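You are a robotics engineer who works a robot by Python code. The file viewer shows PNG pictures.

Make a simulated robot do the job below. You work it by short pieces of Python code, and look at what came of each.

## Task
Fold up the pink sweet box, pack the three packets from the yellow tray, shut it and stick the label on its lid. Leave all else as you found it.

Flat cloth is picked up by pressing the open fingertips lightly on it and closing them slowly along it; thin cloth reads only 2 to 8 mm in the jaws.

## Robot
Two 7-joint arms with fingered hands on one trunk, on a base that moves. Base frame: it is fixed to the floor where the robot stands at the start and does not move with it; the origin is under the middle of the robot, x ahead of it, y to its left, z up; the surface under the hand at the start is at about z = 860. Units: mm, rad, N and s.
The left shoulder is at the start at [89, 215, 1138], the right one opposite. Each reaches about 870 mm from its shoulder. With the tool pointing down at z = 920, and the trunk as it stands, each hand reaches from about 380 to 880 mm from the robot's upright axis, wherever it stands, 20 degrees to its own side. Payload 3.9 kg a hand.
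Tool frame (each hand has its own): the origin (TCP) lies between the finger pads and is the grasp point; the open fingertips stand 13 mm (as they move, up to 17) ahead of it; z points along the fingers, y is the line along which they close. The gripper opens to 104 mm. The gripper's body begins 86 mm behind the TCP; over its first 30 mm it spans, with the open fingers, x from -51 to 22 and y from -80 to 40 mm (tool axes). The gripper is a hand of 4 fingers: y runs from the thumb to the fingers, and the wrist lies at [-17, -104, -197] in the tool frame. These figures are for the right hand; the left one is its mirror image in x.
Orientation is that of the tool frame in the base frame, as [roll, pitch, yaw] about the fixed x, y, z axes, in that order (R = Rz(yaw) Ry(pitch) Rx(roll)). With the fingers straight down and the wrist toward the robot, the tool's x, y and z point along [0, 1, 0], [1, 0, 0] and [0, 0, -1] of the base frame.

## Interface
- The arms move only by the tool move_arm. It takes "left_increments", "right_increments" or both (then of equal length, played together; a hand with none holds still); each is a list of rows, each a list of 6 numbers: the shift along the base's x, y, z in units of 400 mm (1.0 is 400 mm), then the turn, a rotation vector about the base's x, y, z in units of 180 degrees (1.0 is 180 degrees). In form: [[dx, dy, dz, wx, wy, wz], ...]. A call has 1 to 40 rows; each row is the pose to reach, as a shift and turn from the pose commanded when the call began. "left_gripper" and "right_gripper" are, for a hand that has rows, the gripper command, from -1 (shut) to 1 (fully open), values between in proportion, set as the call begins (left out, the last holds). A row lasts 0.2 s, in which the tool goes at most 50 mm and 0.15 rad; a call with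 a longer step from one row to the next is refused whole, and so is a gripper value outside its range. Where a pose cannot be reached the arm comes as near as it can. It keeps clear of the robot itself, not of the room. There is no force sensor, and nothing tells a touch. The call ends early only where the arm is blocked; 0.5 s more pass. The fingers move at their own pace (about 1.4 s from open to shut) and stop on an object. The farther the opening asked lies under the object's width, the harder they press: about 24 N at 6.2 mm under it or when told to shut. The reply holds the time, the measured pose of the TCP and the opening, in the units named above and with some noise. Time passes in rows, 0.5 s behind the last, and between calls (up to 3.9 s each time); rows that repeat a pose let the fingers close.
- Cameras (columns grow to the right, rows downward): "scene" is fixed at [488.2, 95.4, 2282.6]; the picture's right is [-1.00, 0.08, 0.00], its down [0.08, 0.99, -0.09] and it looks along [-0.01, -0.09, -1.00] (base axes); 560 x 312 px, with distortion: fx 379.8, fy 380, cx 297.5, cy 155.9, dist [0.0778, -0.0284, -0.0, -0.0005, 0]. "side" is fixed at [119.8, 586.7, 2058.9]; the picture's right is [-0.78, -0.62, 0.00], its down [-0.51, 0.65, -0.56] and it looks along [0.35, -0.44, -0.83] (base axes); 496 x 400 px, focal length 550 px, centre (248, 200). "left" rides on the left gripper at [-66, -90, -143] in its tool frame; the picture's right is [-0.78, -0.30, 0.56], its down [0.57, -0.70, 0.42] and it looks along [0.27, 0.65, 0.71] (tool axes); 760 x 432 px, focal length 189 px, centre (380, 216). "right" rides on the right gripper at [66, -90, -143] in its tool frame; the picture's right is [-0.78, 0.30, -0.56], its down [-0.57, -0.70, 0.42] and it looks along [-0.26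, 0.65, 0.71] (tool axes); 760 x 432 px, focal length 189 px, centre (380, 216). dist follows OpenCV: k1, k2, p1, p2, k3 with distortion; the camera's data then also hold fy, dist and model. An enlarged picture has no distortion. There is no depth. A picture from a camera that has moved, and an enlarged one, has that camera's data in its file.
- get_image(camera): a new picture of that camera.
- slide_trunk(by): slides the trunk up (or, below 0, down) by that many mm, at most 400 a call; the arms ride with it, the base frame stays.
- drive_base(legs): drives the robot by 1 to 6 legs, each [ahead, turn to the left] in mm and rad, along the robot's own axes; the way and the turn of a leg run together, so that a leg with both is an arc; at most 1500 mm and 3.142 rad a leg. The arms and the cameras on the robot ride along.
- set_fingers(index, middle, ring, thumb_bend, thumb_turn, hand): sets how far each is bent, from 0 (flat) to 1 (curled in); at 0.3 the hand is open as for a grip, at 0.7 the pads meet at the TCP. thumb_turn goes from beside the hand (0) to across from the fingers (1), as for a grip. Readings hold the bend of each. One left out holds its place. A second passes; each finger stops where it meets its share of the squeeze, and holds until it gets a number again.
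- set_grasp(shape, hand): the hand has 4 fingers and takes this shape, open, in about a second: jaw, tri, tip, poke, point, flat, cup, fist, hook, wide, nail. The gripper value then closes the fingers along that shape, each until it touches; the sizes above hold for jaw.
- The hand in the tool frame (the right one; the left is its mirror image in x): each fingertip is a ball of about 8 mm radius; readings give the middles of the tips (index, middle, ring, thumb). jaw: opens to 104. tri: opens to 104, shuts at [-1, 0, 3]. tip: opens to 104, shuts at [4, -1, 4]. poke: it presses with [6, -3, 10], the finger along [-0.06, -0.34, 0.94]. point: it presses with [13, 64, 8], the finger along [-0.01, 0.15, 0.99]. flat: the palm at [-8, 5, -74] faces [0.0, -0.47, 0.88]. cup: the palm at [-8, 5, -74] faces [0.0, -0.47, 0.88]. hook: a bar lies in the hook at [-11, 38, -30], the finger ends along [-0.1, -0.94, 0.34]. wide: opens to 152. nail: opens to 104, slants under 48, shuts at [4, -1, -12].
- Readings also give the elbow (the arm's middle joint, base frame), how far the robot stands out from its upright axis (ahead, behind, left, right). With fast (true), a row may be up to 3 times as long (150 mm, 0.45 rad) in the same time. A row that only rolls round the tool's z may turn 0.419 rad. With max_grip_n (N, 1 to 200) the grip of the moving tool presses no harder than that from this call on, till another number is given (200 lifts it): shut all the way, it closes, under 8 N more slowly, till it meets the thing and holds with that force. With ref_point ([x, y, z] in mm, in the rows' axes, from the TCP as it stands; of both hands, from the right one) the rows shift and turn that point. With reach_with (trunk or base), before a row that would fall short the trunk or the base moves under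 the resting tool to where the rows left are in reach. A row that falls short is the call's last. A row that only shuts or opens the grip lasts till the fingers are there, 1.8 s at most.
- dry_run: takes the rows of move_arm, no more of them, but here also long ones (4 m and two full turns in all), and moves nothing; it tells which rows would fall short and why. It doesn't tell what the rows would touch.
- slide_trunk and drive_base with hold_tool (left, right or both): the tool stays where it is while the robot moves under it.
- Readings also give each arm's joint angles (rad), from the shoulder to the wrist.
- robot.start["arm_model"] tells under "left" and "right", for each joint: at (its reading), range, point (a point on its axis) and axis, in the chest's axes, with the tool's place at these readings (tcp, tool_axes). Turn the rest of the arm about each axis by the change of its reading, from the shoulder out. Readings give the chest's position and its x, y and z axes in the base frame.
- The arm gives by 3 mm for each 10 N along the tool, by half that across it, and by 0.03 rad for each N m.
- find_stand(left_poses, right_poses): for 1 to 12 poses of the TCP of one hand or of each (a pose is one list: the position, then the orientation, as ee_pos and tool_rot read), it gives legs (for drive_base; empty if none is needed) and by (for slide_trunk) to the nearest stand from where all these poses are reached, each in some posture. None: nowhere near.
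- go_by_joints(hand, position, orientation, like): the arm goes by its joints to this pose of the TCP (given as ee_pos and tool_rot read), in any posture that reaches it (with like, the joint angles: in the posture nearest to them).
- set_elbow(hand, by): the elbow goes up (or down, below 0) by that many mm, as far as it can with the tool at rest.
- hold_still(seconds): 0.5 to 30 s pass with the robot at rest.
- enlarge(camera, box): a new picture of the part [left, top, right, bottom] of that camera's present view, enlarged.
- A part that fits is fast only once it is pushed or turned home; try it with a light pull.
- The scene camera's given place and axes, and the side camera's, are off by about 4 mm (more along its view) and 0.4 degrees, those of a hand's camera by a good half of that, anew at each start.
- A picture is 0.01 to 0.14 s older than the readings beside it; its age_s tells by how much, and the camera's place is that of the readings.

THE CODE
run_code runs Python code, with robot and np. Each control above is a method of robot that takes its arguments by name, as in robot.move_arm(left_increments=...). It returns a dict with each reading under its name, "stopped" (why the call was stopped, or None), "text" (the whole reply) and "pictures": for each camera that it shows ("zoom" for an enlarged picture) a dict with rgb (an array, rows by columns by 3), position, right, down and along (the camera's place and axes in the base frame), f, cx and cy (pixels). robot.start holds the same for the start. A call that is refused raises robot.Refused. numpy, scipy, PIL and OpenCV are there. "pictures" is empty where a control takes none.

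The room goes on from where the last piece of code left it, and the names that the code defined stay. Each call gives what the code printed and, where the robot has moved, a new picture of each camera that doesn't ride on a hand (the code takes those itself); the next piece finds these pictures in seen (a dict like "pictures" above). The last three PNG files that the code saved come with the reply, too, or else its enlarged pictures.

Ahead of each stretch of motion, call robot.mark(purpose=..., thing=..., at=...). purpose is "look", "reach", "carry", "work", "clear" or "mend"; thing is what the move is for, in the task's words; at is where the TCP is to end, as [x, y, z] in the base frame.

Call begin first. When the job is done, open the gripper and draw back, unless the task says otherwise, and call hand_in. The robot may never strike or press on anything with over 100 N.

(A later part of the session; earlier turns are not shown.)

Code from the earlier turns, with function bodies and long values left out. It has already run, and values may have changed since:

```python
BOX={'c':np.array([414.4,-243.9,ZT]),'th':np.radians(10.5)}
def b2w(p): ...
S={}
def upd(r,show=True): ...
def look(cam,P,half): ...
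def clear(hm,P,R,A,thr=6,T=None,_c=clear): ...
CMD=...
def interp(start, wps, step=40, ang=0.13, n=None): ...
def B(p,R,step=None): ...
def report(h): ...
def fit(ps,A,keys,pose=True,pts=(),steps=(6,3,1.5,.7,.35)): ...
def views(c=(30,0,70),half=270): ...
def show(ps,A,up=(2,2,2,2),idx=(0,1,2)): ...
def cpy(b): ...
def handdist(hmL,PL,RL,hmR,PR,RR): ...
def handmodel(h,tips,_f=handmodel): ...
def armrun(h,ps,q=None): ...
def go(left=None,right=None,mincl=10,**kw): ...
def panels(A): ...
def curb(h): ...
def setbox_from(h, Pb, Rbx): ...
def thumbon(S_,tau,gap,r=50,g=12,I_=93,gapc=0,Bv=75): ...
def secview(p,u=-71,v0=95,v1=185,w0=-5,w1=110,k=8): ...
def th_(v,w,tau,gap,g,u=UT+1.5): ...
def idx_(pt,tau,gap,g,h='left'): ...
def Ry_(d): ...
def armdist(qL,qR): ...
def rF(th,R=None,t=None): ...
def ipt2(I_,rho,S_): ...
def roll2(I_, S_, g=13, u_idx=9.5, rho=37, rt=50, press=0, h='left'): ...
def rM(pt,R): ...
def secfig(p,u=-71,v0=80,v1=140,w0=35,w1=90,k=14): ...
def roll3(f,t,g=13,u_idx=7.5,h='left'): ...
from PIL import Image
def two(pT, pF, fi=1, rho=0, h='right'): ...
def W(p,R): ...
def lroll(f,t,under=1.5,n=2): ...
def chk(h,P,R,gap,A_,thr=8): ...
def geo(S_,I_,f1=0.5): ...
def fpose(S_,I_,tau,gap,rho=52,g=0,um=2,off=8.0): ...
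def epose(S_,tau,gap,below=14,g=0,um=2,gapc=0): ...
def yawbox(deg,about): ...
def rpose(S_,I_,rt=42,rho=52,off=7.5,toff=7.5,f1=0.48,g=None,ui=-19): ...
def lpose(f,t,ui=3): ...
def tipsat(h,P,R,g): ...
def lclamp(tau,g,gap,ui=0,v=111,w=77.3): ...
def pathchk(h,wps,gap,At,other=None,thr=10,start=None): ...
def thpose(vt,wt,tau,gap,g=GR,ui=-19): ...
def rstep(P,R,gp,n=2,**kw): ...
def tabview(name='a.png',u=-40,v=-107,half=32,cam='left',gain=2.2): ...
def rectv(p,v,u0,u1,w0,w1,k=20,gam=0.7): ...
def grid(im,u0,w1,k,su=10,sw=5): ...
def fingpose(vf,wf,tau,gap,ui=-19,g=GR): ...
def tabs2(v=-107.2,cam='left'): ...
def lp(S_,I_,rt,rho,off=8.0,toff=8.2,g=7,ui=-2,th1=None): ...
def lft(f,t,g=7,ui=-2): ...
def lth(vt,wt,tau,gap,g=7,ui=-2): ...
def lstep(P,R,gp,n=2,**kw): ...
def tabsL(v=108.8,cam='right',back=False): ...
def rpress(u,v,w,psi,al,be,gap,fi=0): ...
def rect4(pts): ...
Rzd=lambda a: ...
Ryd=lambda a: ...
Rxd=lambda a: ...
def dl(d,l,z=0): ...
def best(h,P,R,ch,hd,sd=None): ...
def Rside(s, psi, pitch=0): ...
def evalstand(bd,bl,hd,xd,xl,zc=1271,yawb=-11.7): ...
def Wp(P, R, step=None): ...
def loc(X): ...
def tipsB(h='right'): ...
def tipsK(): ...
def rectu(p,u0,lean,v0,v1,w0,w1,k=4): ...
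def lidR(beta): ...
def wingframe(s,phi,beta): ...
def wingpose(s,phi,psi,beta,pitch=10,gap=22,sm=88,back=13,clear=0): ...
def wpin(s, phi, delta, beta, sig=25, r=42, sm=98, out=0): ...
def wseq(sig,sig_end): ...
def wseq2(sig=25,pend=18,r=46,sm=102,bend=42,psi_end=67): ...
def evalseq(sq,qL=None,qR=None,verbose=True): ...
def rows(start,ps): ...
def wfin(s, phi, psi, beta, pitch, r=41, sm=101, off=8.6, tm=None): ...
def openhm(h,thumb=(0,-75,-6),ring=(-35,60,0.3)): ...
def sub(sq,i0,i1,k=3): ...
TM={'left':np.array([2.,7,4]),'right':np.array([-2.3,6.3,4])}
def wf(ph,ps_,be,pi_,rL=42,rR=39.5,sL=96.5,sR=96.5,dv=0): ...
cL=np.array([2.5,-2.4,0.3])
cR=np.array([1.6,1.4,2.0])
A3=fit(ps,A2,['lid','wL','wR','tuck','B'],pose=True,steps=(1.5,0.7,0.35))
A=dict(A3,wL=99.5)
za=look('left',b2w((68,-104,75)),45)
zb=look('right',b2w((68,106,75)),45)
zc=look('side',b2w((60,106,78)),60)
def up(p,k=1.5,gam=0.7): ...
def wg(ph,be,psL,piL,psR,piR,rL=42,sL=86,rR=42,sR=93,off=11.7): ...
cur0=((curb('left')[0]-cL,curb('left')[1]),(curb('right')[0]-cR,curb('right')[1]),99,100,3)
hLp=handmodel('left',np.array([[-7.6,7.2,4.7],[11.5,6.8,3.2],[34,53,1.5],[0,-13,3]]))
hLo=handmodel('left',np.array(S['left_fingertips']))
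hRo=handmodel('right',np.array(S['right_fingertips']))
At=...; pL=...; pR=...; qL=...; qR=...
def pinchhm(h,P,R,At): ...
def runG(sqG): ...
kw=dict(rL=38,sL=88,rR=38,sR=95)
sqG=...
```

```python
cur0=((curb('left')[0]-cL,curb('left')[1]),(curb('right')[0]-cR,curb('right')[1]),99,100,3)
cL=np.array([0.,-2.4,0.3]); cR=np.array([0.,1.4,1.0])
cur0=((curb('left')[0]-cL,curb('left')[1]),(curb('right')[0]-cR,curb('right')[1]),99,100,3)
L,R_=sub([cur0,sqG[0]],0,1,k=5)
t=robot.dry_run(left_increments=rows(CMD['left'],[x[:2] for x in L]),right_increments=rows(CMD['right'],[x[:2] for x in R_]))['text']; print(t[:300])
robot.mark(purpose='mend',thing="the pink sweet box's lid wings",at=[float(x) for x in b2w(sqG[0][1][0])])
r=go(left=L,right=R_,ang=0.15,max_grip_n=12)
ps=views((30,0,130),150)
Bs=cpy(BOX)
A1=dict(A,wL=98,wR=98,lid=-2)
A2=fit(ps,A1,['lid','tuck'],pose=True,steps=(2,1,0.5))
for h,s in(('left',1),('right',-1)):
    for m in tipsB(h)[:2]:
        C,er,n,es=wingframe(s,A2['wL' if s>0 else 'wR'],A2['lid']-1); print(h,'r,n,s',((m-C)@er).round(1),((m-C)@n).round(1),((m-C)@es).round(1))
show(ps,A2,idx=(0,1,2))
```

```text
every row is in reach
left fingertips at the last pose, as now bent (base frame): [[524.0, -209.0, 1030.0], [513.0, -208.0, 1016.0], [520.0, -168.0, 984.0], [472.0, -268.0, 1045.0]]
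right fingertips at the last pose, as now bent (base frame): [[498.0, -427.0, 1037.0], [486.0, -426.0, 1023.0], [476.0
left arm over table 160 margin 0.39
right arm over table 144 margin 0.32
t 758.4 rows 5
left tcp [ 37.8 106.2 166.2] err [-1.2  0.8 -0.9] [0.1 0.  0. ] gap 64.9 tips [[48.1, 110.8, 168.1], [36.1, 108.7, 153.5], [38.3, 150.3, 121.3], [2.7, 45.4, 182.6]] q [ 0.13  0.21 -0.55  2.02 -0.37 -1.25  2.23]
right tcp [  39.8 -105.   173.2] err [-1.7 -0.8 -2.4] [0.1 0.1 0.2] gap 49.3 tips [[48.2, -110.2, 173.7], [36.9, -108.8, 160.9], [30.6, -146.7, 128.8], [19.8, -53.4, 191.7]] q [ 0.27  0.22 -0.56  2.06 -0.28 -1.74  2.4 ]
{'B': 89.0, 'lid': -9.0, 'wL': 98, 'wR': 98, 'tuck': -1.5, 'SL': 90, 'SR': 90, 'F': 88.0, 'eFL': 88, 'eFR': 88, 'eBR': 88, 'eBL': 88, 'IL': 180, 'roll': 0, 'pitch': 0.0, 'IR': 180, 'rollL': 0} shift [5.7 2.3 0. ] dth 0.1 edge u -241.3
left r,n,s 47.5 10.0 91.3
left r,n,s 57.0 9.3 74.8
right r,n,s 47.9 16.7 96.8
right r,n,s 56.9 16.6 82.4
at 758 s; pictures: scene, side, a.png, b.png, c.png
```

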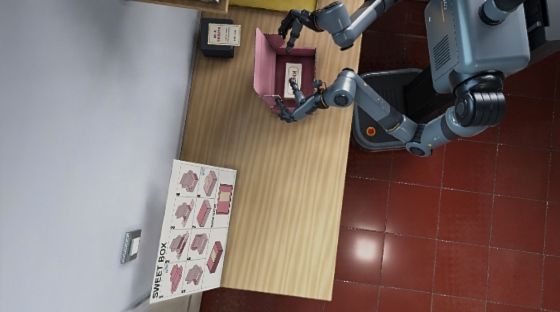

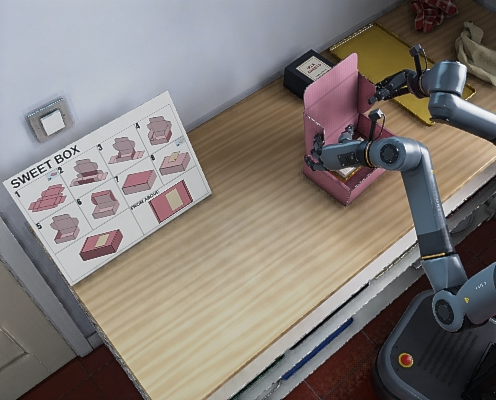

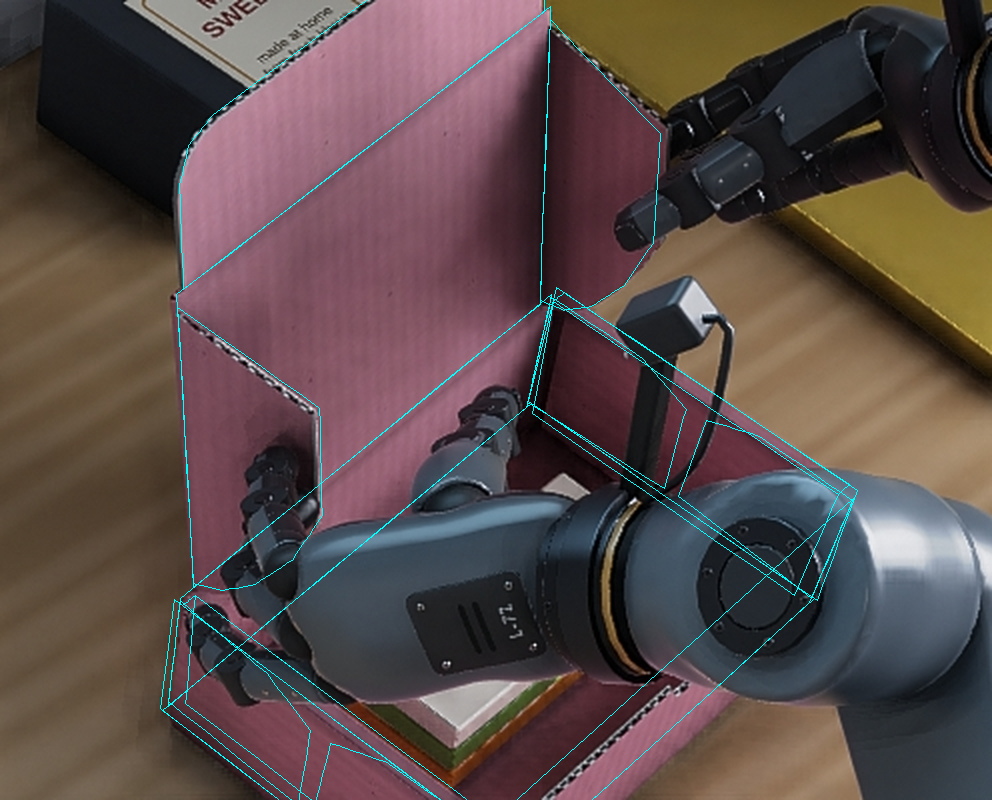

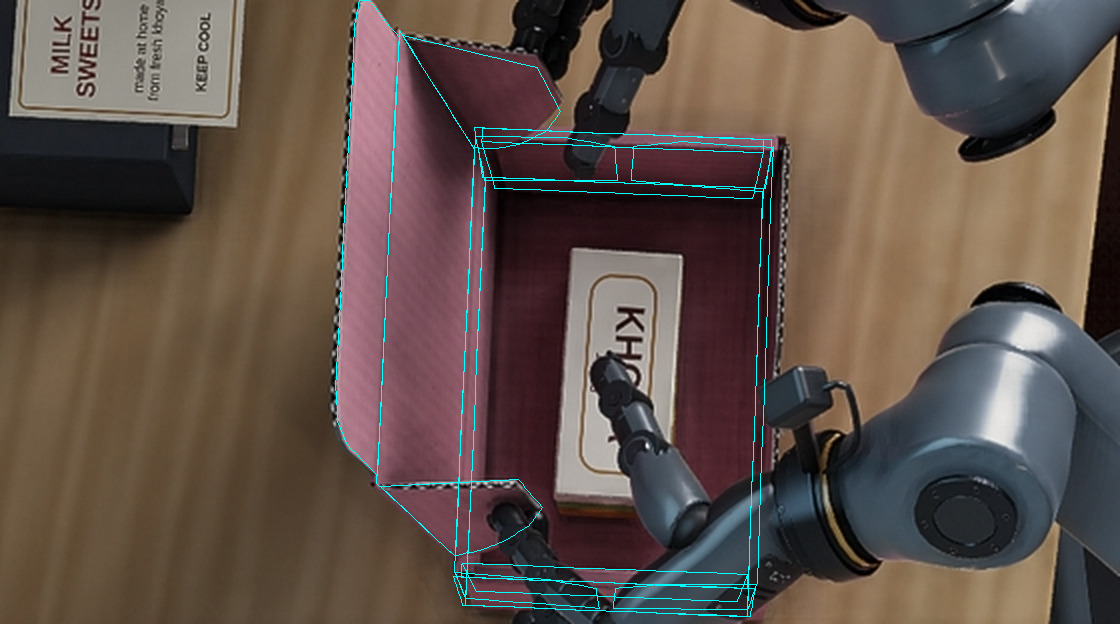

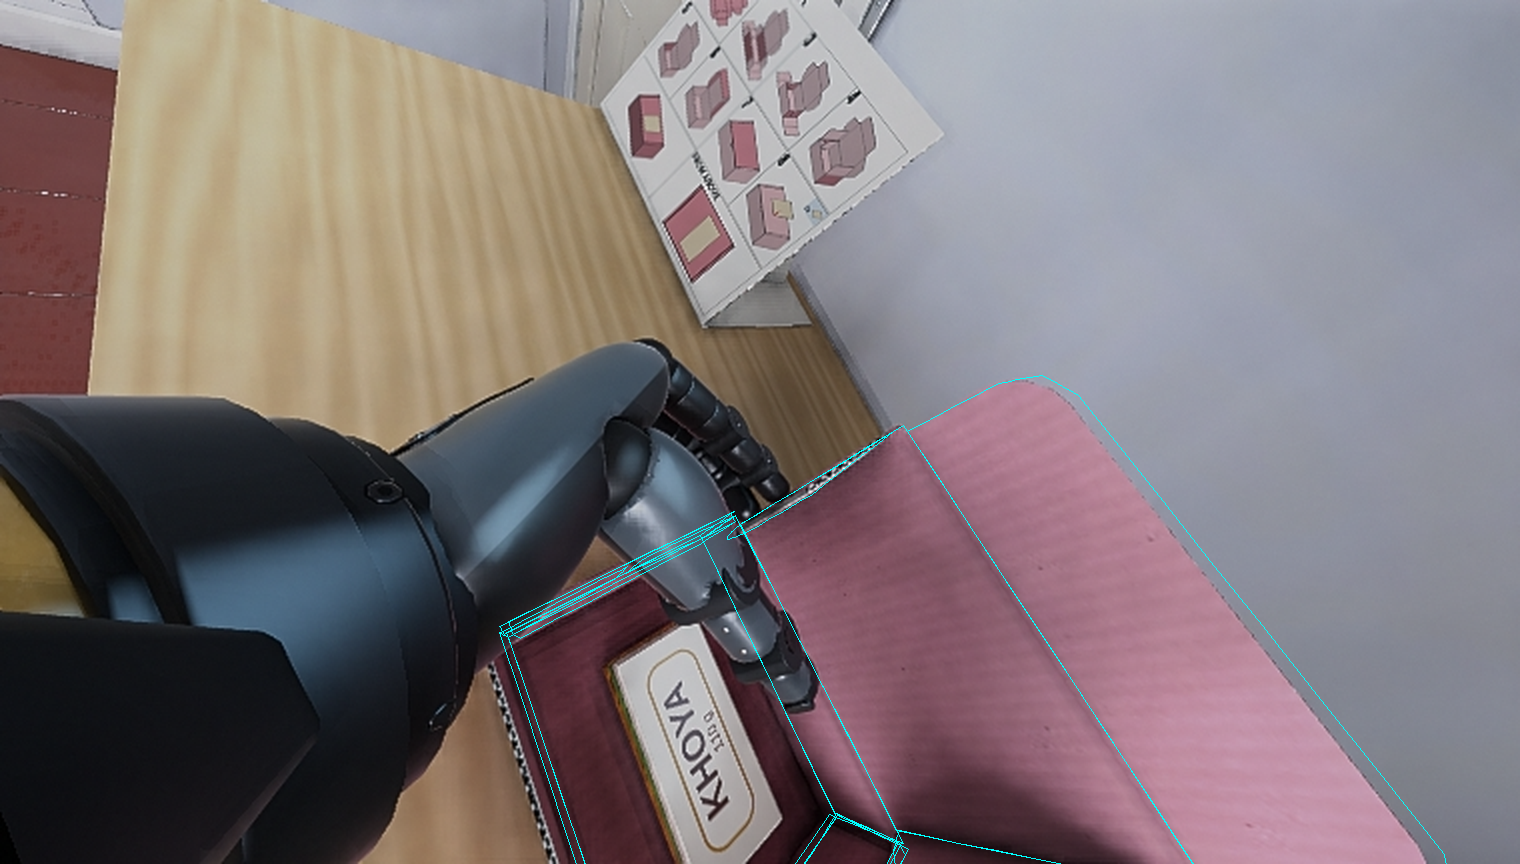

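```python
BOX.update(cpy(Bs))
A1=dict(A,wL=97,wR=94,lid=-7,B=86)
A2=fit(ps,A1,['lid','tuck','B'],pose=False,steps=(2,1,0.5))
def wingrs(h,At):
    s=1 if h=='left' else -1
    M,poly=panels(At)['wL' if s>0 else 'wR']; Y=(tipsB(h)-M[:3,3])@M[:3,:3]
    return np.c_[s*Y[:,1]-104.5,-Y[:,2],Y[:,0]-141].round(1).tolist()
for h in('left','right'): print(h,'r,n,s',wingrs(h,A2))
show(ps,A2,idx=(0,1,3))
```

```text
{'B': 86.0, 'lid': -7.0, 'wL': 97, 'wR': 94, 'tuck': -0.5, 'SL': 90, 'SR': 90, 'F': 88.0, 'eFL': 88, 'eFR': 88, 'eBR': 88, 'eBL': 88, 'IL': 180, 'roll': 0, 'pitch': 0.0, 'IR': 180, 'rollL': 0} shift [0. 0. 0.] dth 0.0 edge u -235.8
left r,n,s [[47.2, 12.0, 92.4], [56.5, 11.1, 75.8], [43.2, 51.3, 44.6], [102.3, -47.1, 98.1]]
right r,n,s [[49.0, 8.4, 98.0], [57.7, 7.6, 83.4], [55.1, 45.5, 50.6], [84.2, -46.0, 110.4]]
at 758 s; pictures: a.png, b.png, c.png
```

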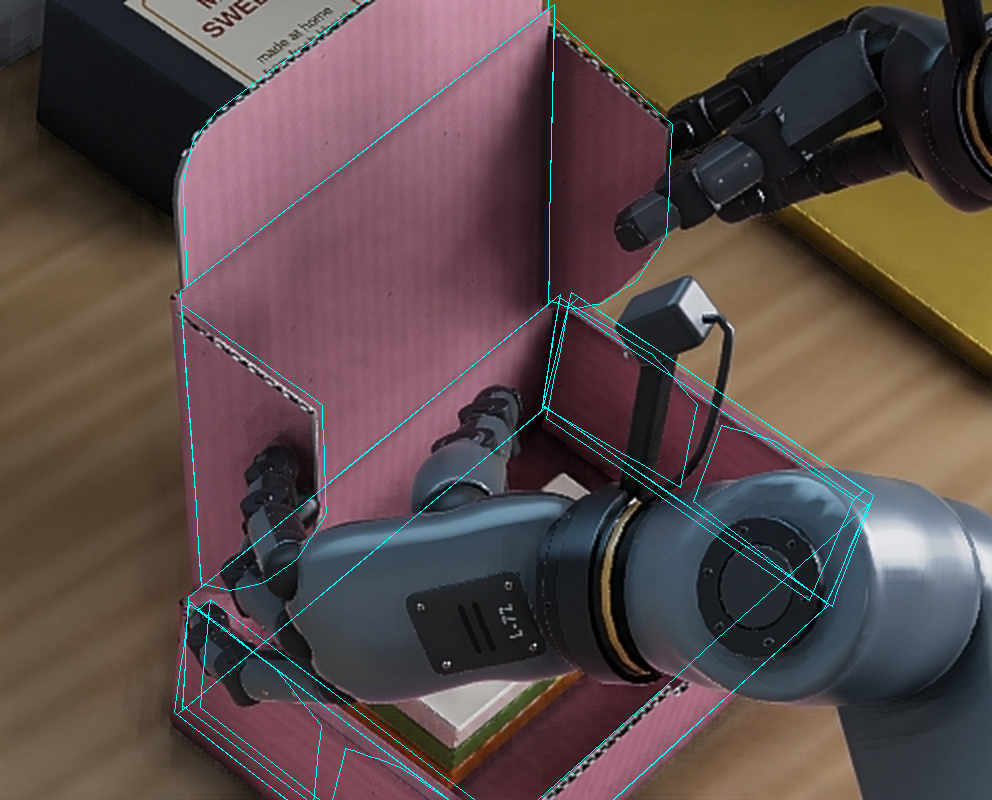

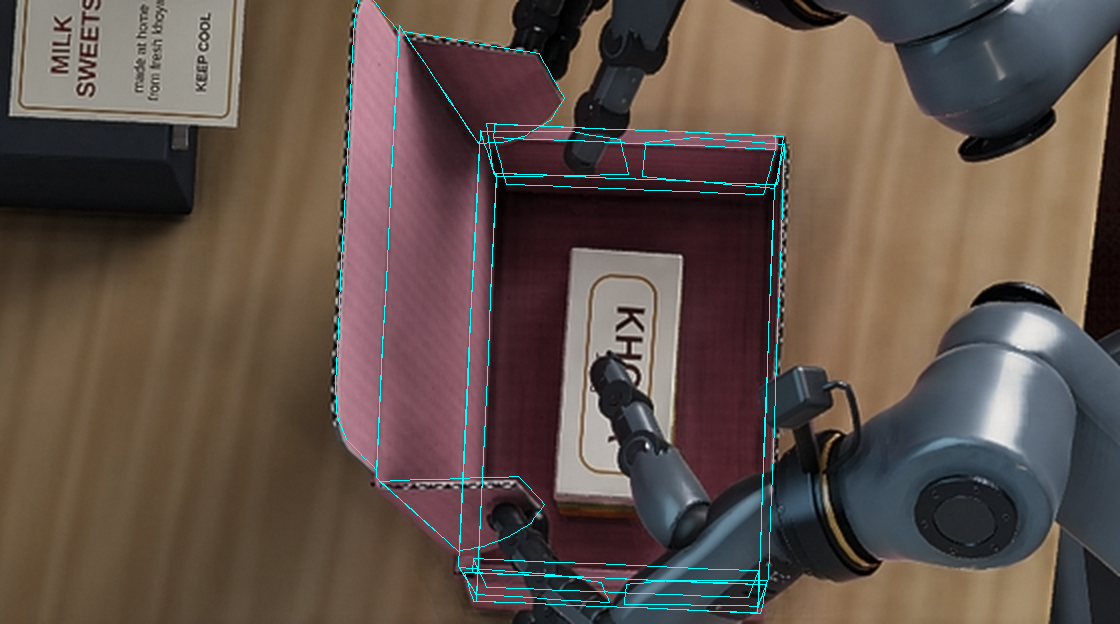

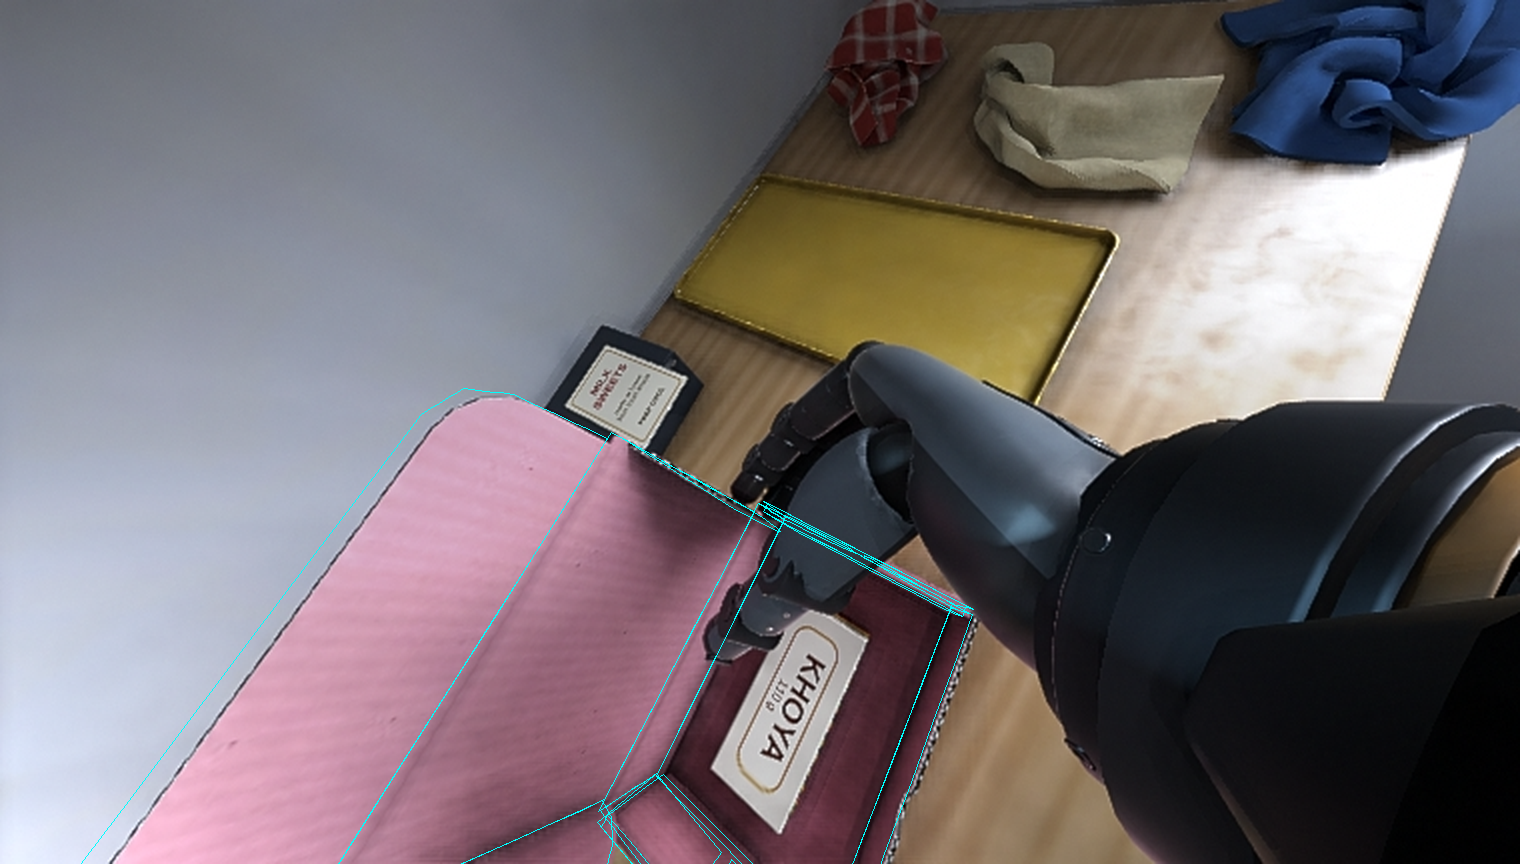

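```python
A=dict(A2)
PL,RL=curb('left'); PR,RR=curb('right')
dL=np.array([13.5,0,5.5]); dR=np.array([14.5,0,5.0])
robot.mark(purpose='mend',thing="the pink sweet box's lid wings",at=[float(x) for x in b2w(PR+dR)])
r=go(left=[B(PL+dL,RL,6)],right=[B(PR+dR,RR,6)])
ps=views((30,0,130),150)
A2=fit(ps,A,['lid','tuck','B'],pose=False,steps=(2,1,0.5))
for h in('left','right'): print(h,'r,n,s',wingrs(h,A2))
show(ps,A2,idx=(0,1,2))
```

```text
left arm over table 154 margin 0.47
right arm over table 130 margin 0.3
t 759.4 rows 3
left tcp [ 50.7 107.2 170.6] err [-1.8  1.9 -1.9] [0.1 0.  0. ] gap 64.9 tips [[61.0, 111.9, 172.5], [49.0, 109.8, 157.9], [51.1, 151.3, 125.7], [15.6, 46.5, 187.1]] q [ 0.19  0.23 -0.55  1.99 -0.33 -1.26  2.26]
right tcp [  53.6 -105.7  177.4] err [-2.4 -1.5 -3.2] [-0.   0.2  0.2] gap 49.5 tips [[62.0, -110.8, 177.8], [50.6, -109.5, 165.1], [44.4, -147.5, 133.0], [33.6, -54.0, 195.8]] q [ 0.3   0.22 -0.54  2.03 -0.26 -1.73  2.39]
{'B': 86.0, 'lid': -11.0, 'wL': 97, 'wR': 94, 'tuck': -0.5, 'SL': 90, 'SR': 90, 'F': 88.0, 'eFL': 88, 'eFR': 88, 'eBR': 88, 'eBL': 88, 'IL': 180, 'roll': 0, 'pitch': 0.0, 'IR': 180, 'rollL': 0} shift [0. 0. 0.] dth 0.0 edge u -235.8
left r,n,s [[42.6, 12.4, 96.2], [50.6, 11.4, 79.0], [35.2, 51.3, 48.5], [97.8, -46.6, 98.6]]
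right r,n,s [[43.4, 8.3, 101.8], [51.2, 7.5, 86.6], [46.2, 45.2, 54.0], [79.4, -46.2, 111.8]]
at 759 s; pictures: scene, side, a.png, b.png, c.png
```

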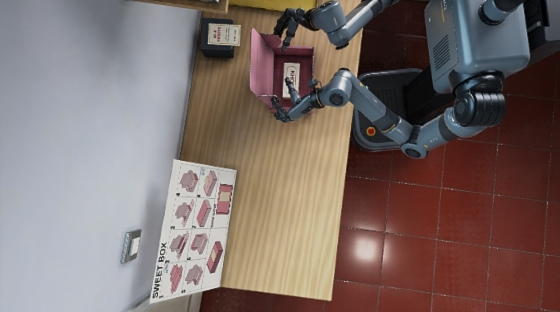

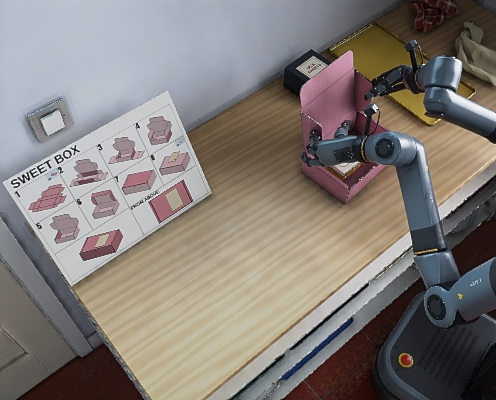

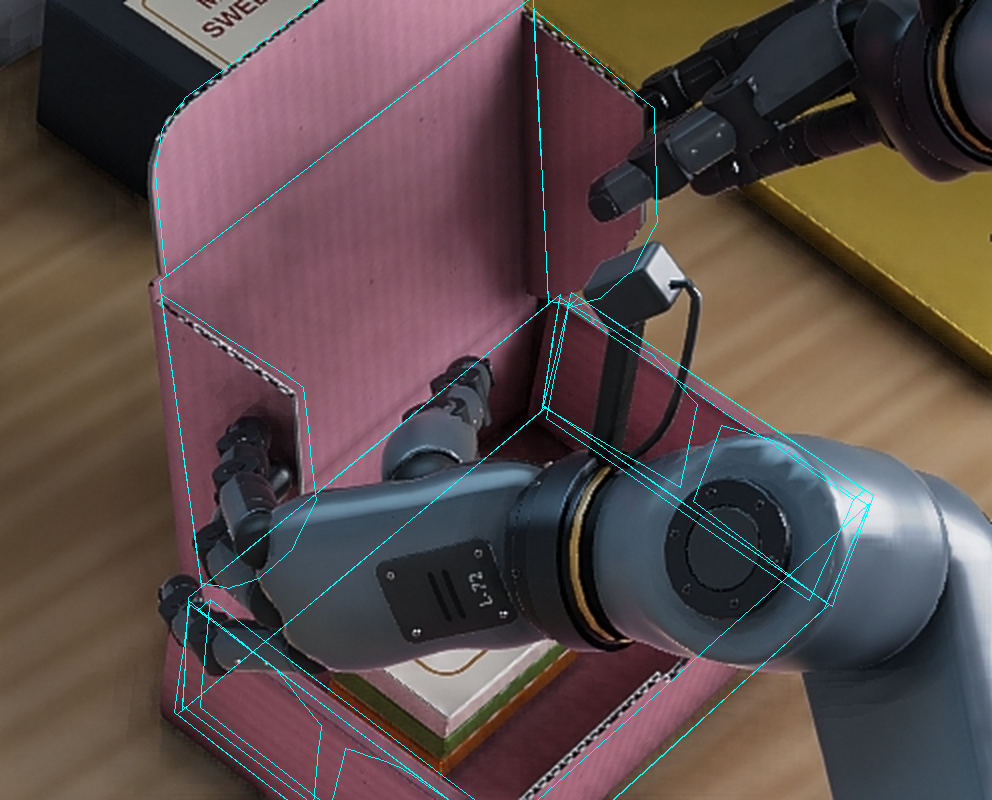

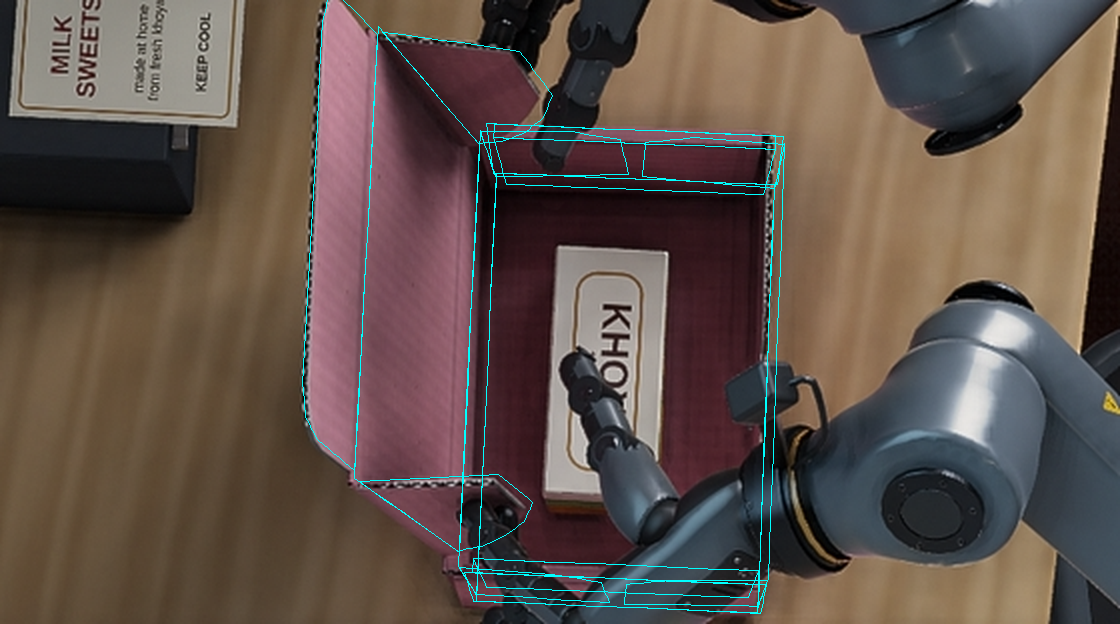

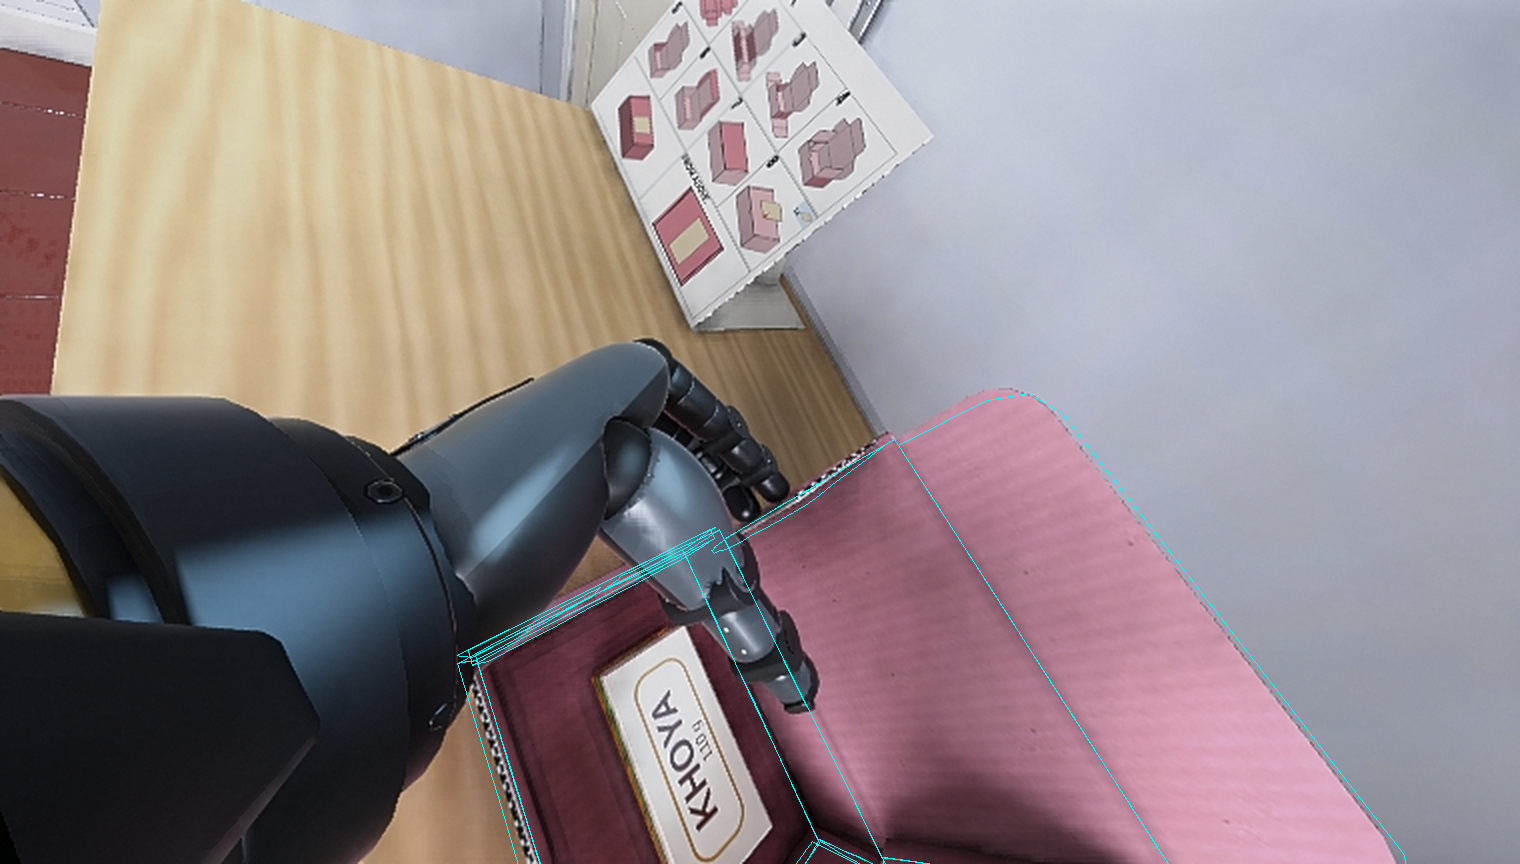

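```python
BOX['c']=b2w((7,1.5,0)); A=dict(A,B=87,lid=-7)
PL,RL=curb('left'); PR,RR=curb('right')
dL=np.array([2.,-0.5,-14]); dR=np.array([3.,0.5,-16.0])
robot.mark(purpose='mend',thing="the pink sweet box's lid wings",at=[float(x) for x in b2w(PR+dR)])
r=go(left=[B(PL+dL,RL,6)],right=[B(PR+dR,RR,6)])
ps=views((30,0,120),150)
A2=fit(ps,dict(A,lid=-4),['lid','tuck','B'],pose=False,steps=(2,1,0.5))
for h in('left','right'): print(h,'r,n,s',wingrs(h,A2))
show(ps,A2,idx=(0,1,2))
```

```text
left arm over table 144 margin 0.48
right arm over table 125 margin 0.32
t 760.3 rows 3
left tcp [ 45.8 105.2 157.2] err [-1.6  1.8 -1.3] [0.1 0.  0. ] gap 65.0 tips [[56.2, 109.8, 159.1], [44.2, 107.8, 144.5], [46.3, 149.3, 112.3], [10.7, 44.5, 173.7]] q [ 0.18  0.23 -0.56  1.96 -0.35 -1.22  2.28]
right tcp [  49.3 -107.3  163.2] err [-2.7 -2.1 -1.5] [ 0.1 -0.   0.1] gap 49.2 tips [[57.1, -110.6, 164.2], [45.2, -110.6, 150.6], [40.2, -149.0, 118.6], [29.3, -55.6, 181.6]] q [ 0.28  0.22 -0.54  2.   -0.27 -1.69  2.4 ]
{'B': 87.0, 'lid': -6.0, 'wL': 97, 'wR': 94, 'tuck': -2.5, 'SL': 90, 'SR': 90, 'F': 88.0, 'eFL': 88, 'eFR': 88, 'eBR': 88, 'eBL': 88, 'IL': 180, 'roll': 0, 'pitch': 0.0, 'IR': 180, 'rollL': 0} shift [0. 0. 0.] dth 0.0 edge u -242.6
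left r,n,s [[33.7, 10.5, 86.5], [43.5, 9.7, 70.2], [31.3, 50.0, 38.8], [88.5, -48.6, 93.8]]
right r,n,s [[34.0, 7.8, 92.1], [43.6, 8.5, 76.7], [40.9, 46.7, 44.5], [68.0, -45.0, 105.0]]
at 760 s; pictures: scene, side, a.png, b.png, c.png
```

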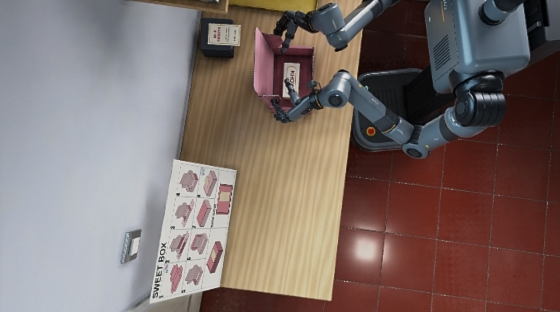

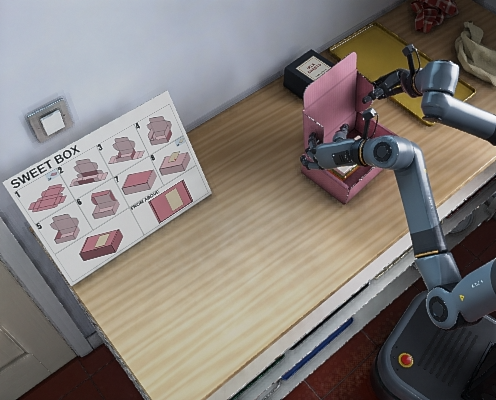

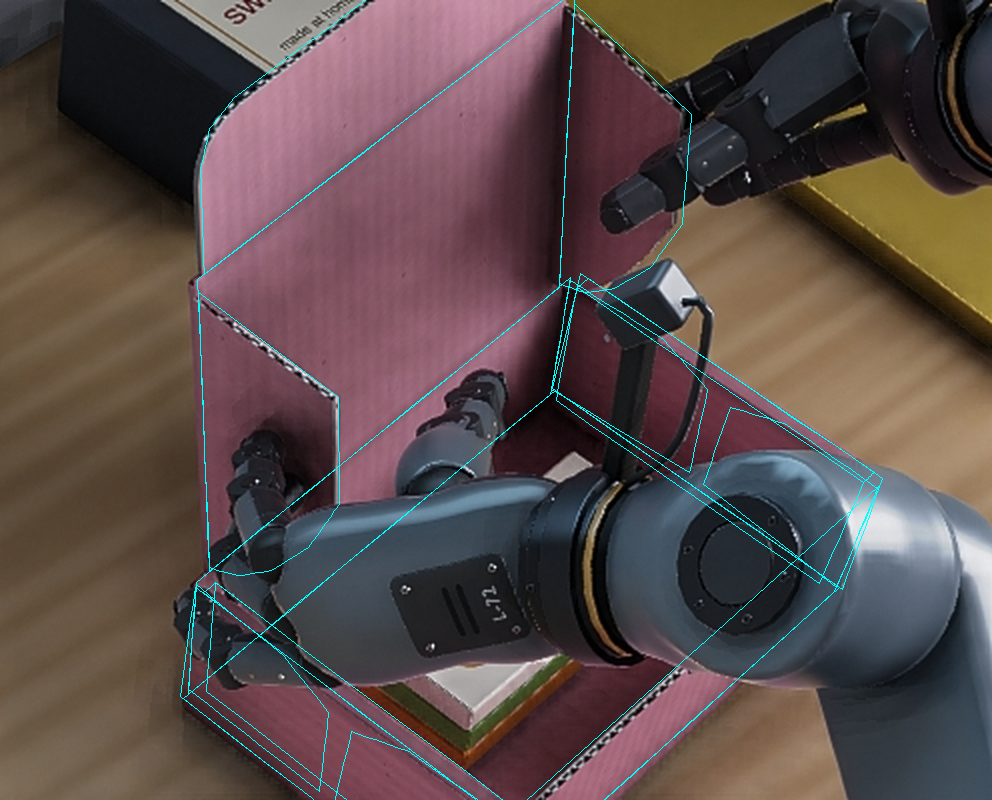

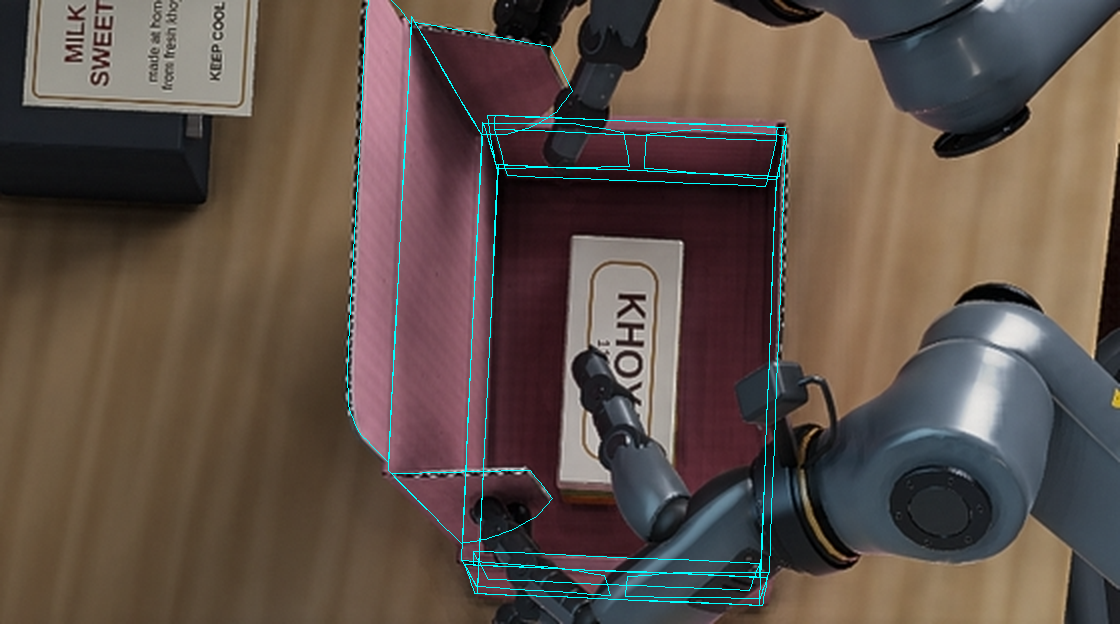

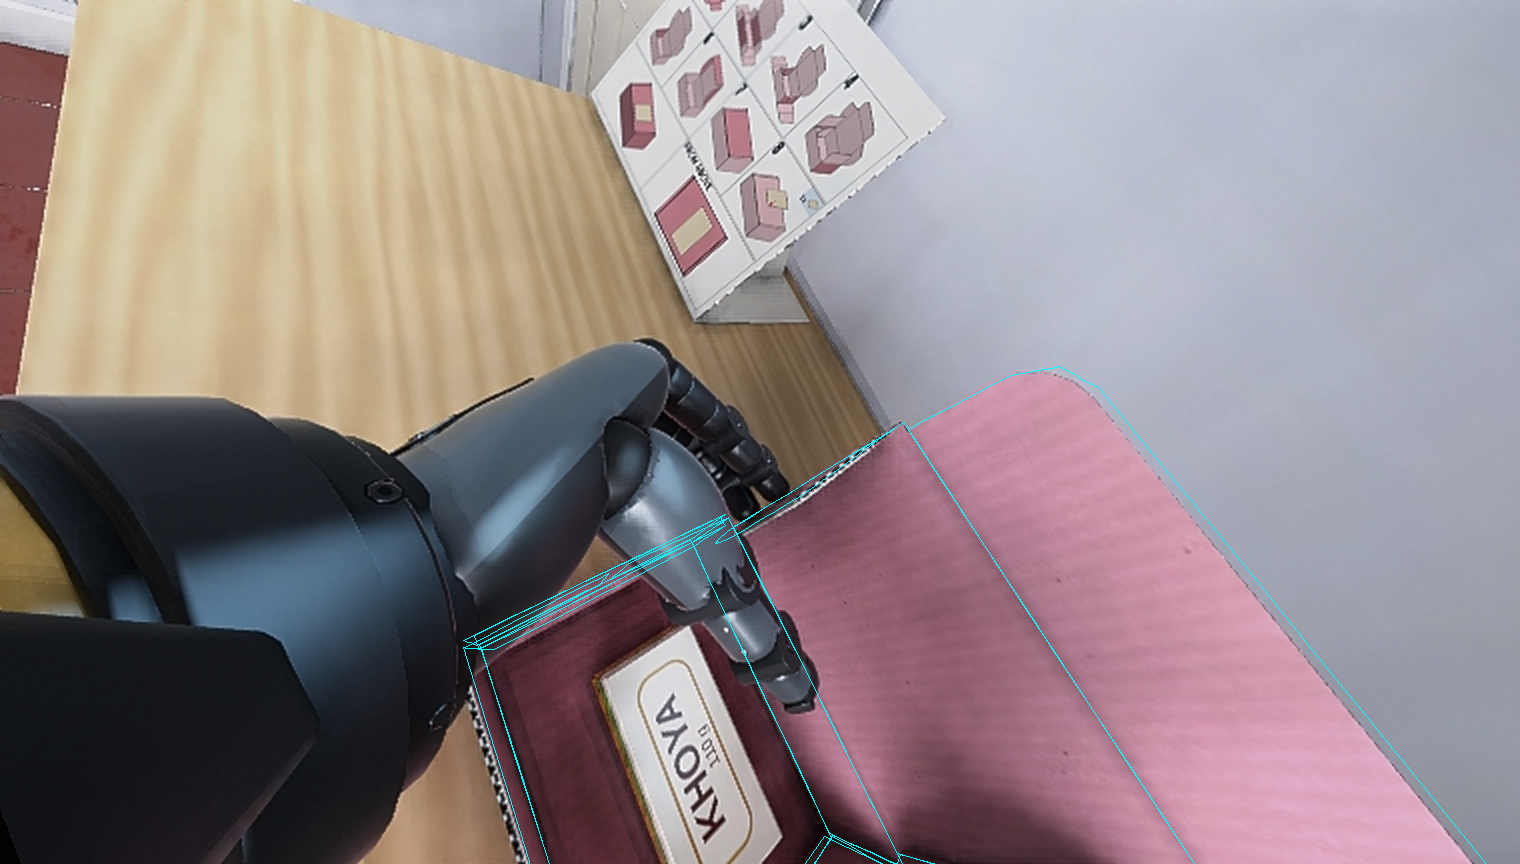

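```python
A=dict(A2,wR=95)
robot.mark(purpose='work',thing="the pink sweet box's lid wings",at=[float(x) for x in CMD['right'][0]])
r=robot.set_fingers(hand='left',thumb_bend=0.72); upd(r,False)
r=robot.set_fingers(hand='right',thumb_bend=0.72); upd(r,False)
for h in('left','right'): report(h); print(S[h+'_bend'],S[h+'_fingertips'])
ps=views((30,0,120),150)
A2=fit(ps,A,['lid','tuck','B'],pose=False,steps=(2,1,0.5))
for h in('left','right'): print(h,'r,n,s',wingrs(h,A2))
show(ps,A2,idx=(0,1,2))
```

```text
left tcp [ 45.1 106.4 158.4] err [-2.4  3.  -0.2] [ 0.3 -0.2  0.3] gap 8.2 tips [[56.1, 111.3, 159.1], [45.8, 111.3, 144.9], [45.6, 150.7, 113.6], [43.8, 92.4, 159.2]] q [ 0.18  0.23 -0.56  1.95 -0.35 -1.22  2.28]
[0.66, 0.69, 0.35, 0.73, 1.0] [[-6.9, 8.0, 5.7], [10.5, 8.6, 4.6], [34.4, 52.7, 0.9], [0.8, -13.1, 5.1]]
right tcp [  48.6 -107.3  164.3] err [-3.4 -2.1 -0.4] [ 0.1 -0.   0.1] gap 7.9 tips [[57.1, -111.1, 164.6], [45.5, -112.3, 150.2], [39.4, -149.1, 119.8], [47.7, -91.7, 167.2]] q [ 0.28  0.22 -0.55  2.   -0.27 -1.69  2.4 ]
[0.71, 0.69, 0.35, 0.69, 1.0] [[6.8, 5.5, 3.2], [-11.3, 9.2, 4.4], [-33.1, 52.0, 1.8], [0.0, -15.1, 5.2]]
{'B': 87.0, 'lid': -6.0, 'wL': 97, 'wR': 95, 'tuck': -3.5, 'SL': 90, 'SR': 90, 'F': 88.0, 'eFL': 88, 'eFR': 88, 'eBR': 88, 'eBL': 88, 'IL': 180, 'roll': 0, 'pitch': 0.0, 'IR': 180, 'rollL': 0} shift [0. 0. 0.] dth 0.0 edge u -242.6
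left r,n,s [[34.2, 11.1, 86.4], [42.0, 12.2, 70.8], [32.6, 50.8, 40.0], [48.5, -6.0, 84.7]]
right r,n,s [[33.6, 9.5, 91.0], [42.7, 11.4, 75.1], [40.6, 48.1, 44.0], [45.0, -9.1, 92.1]]
at 763 s; pictures: scene, side, a.png, b.png, c.png
```

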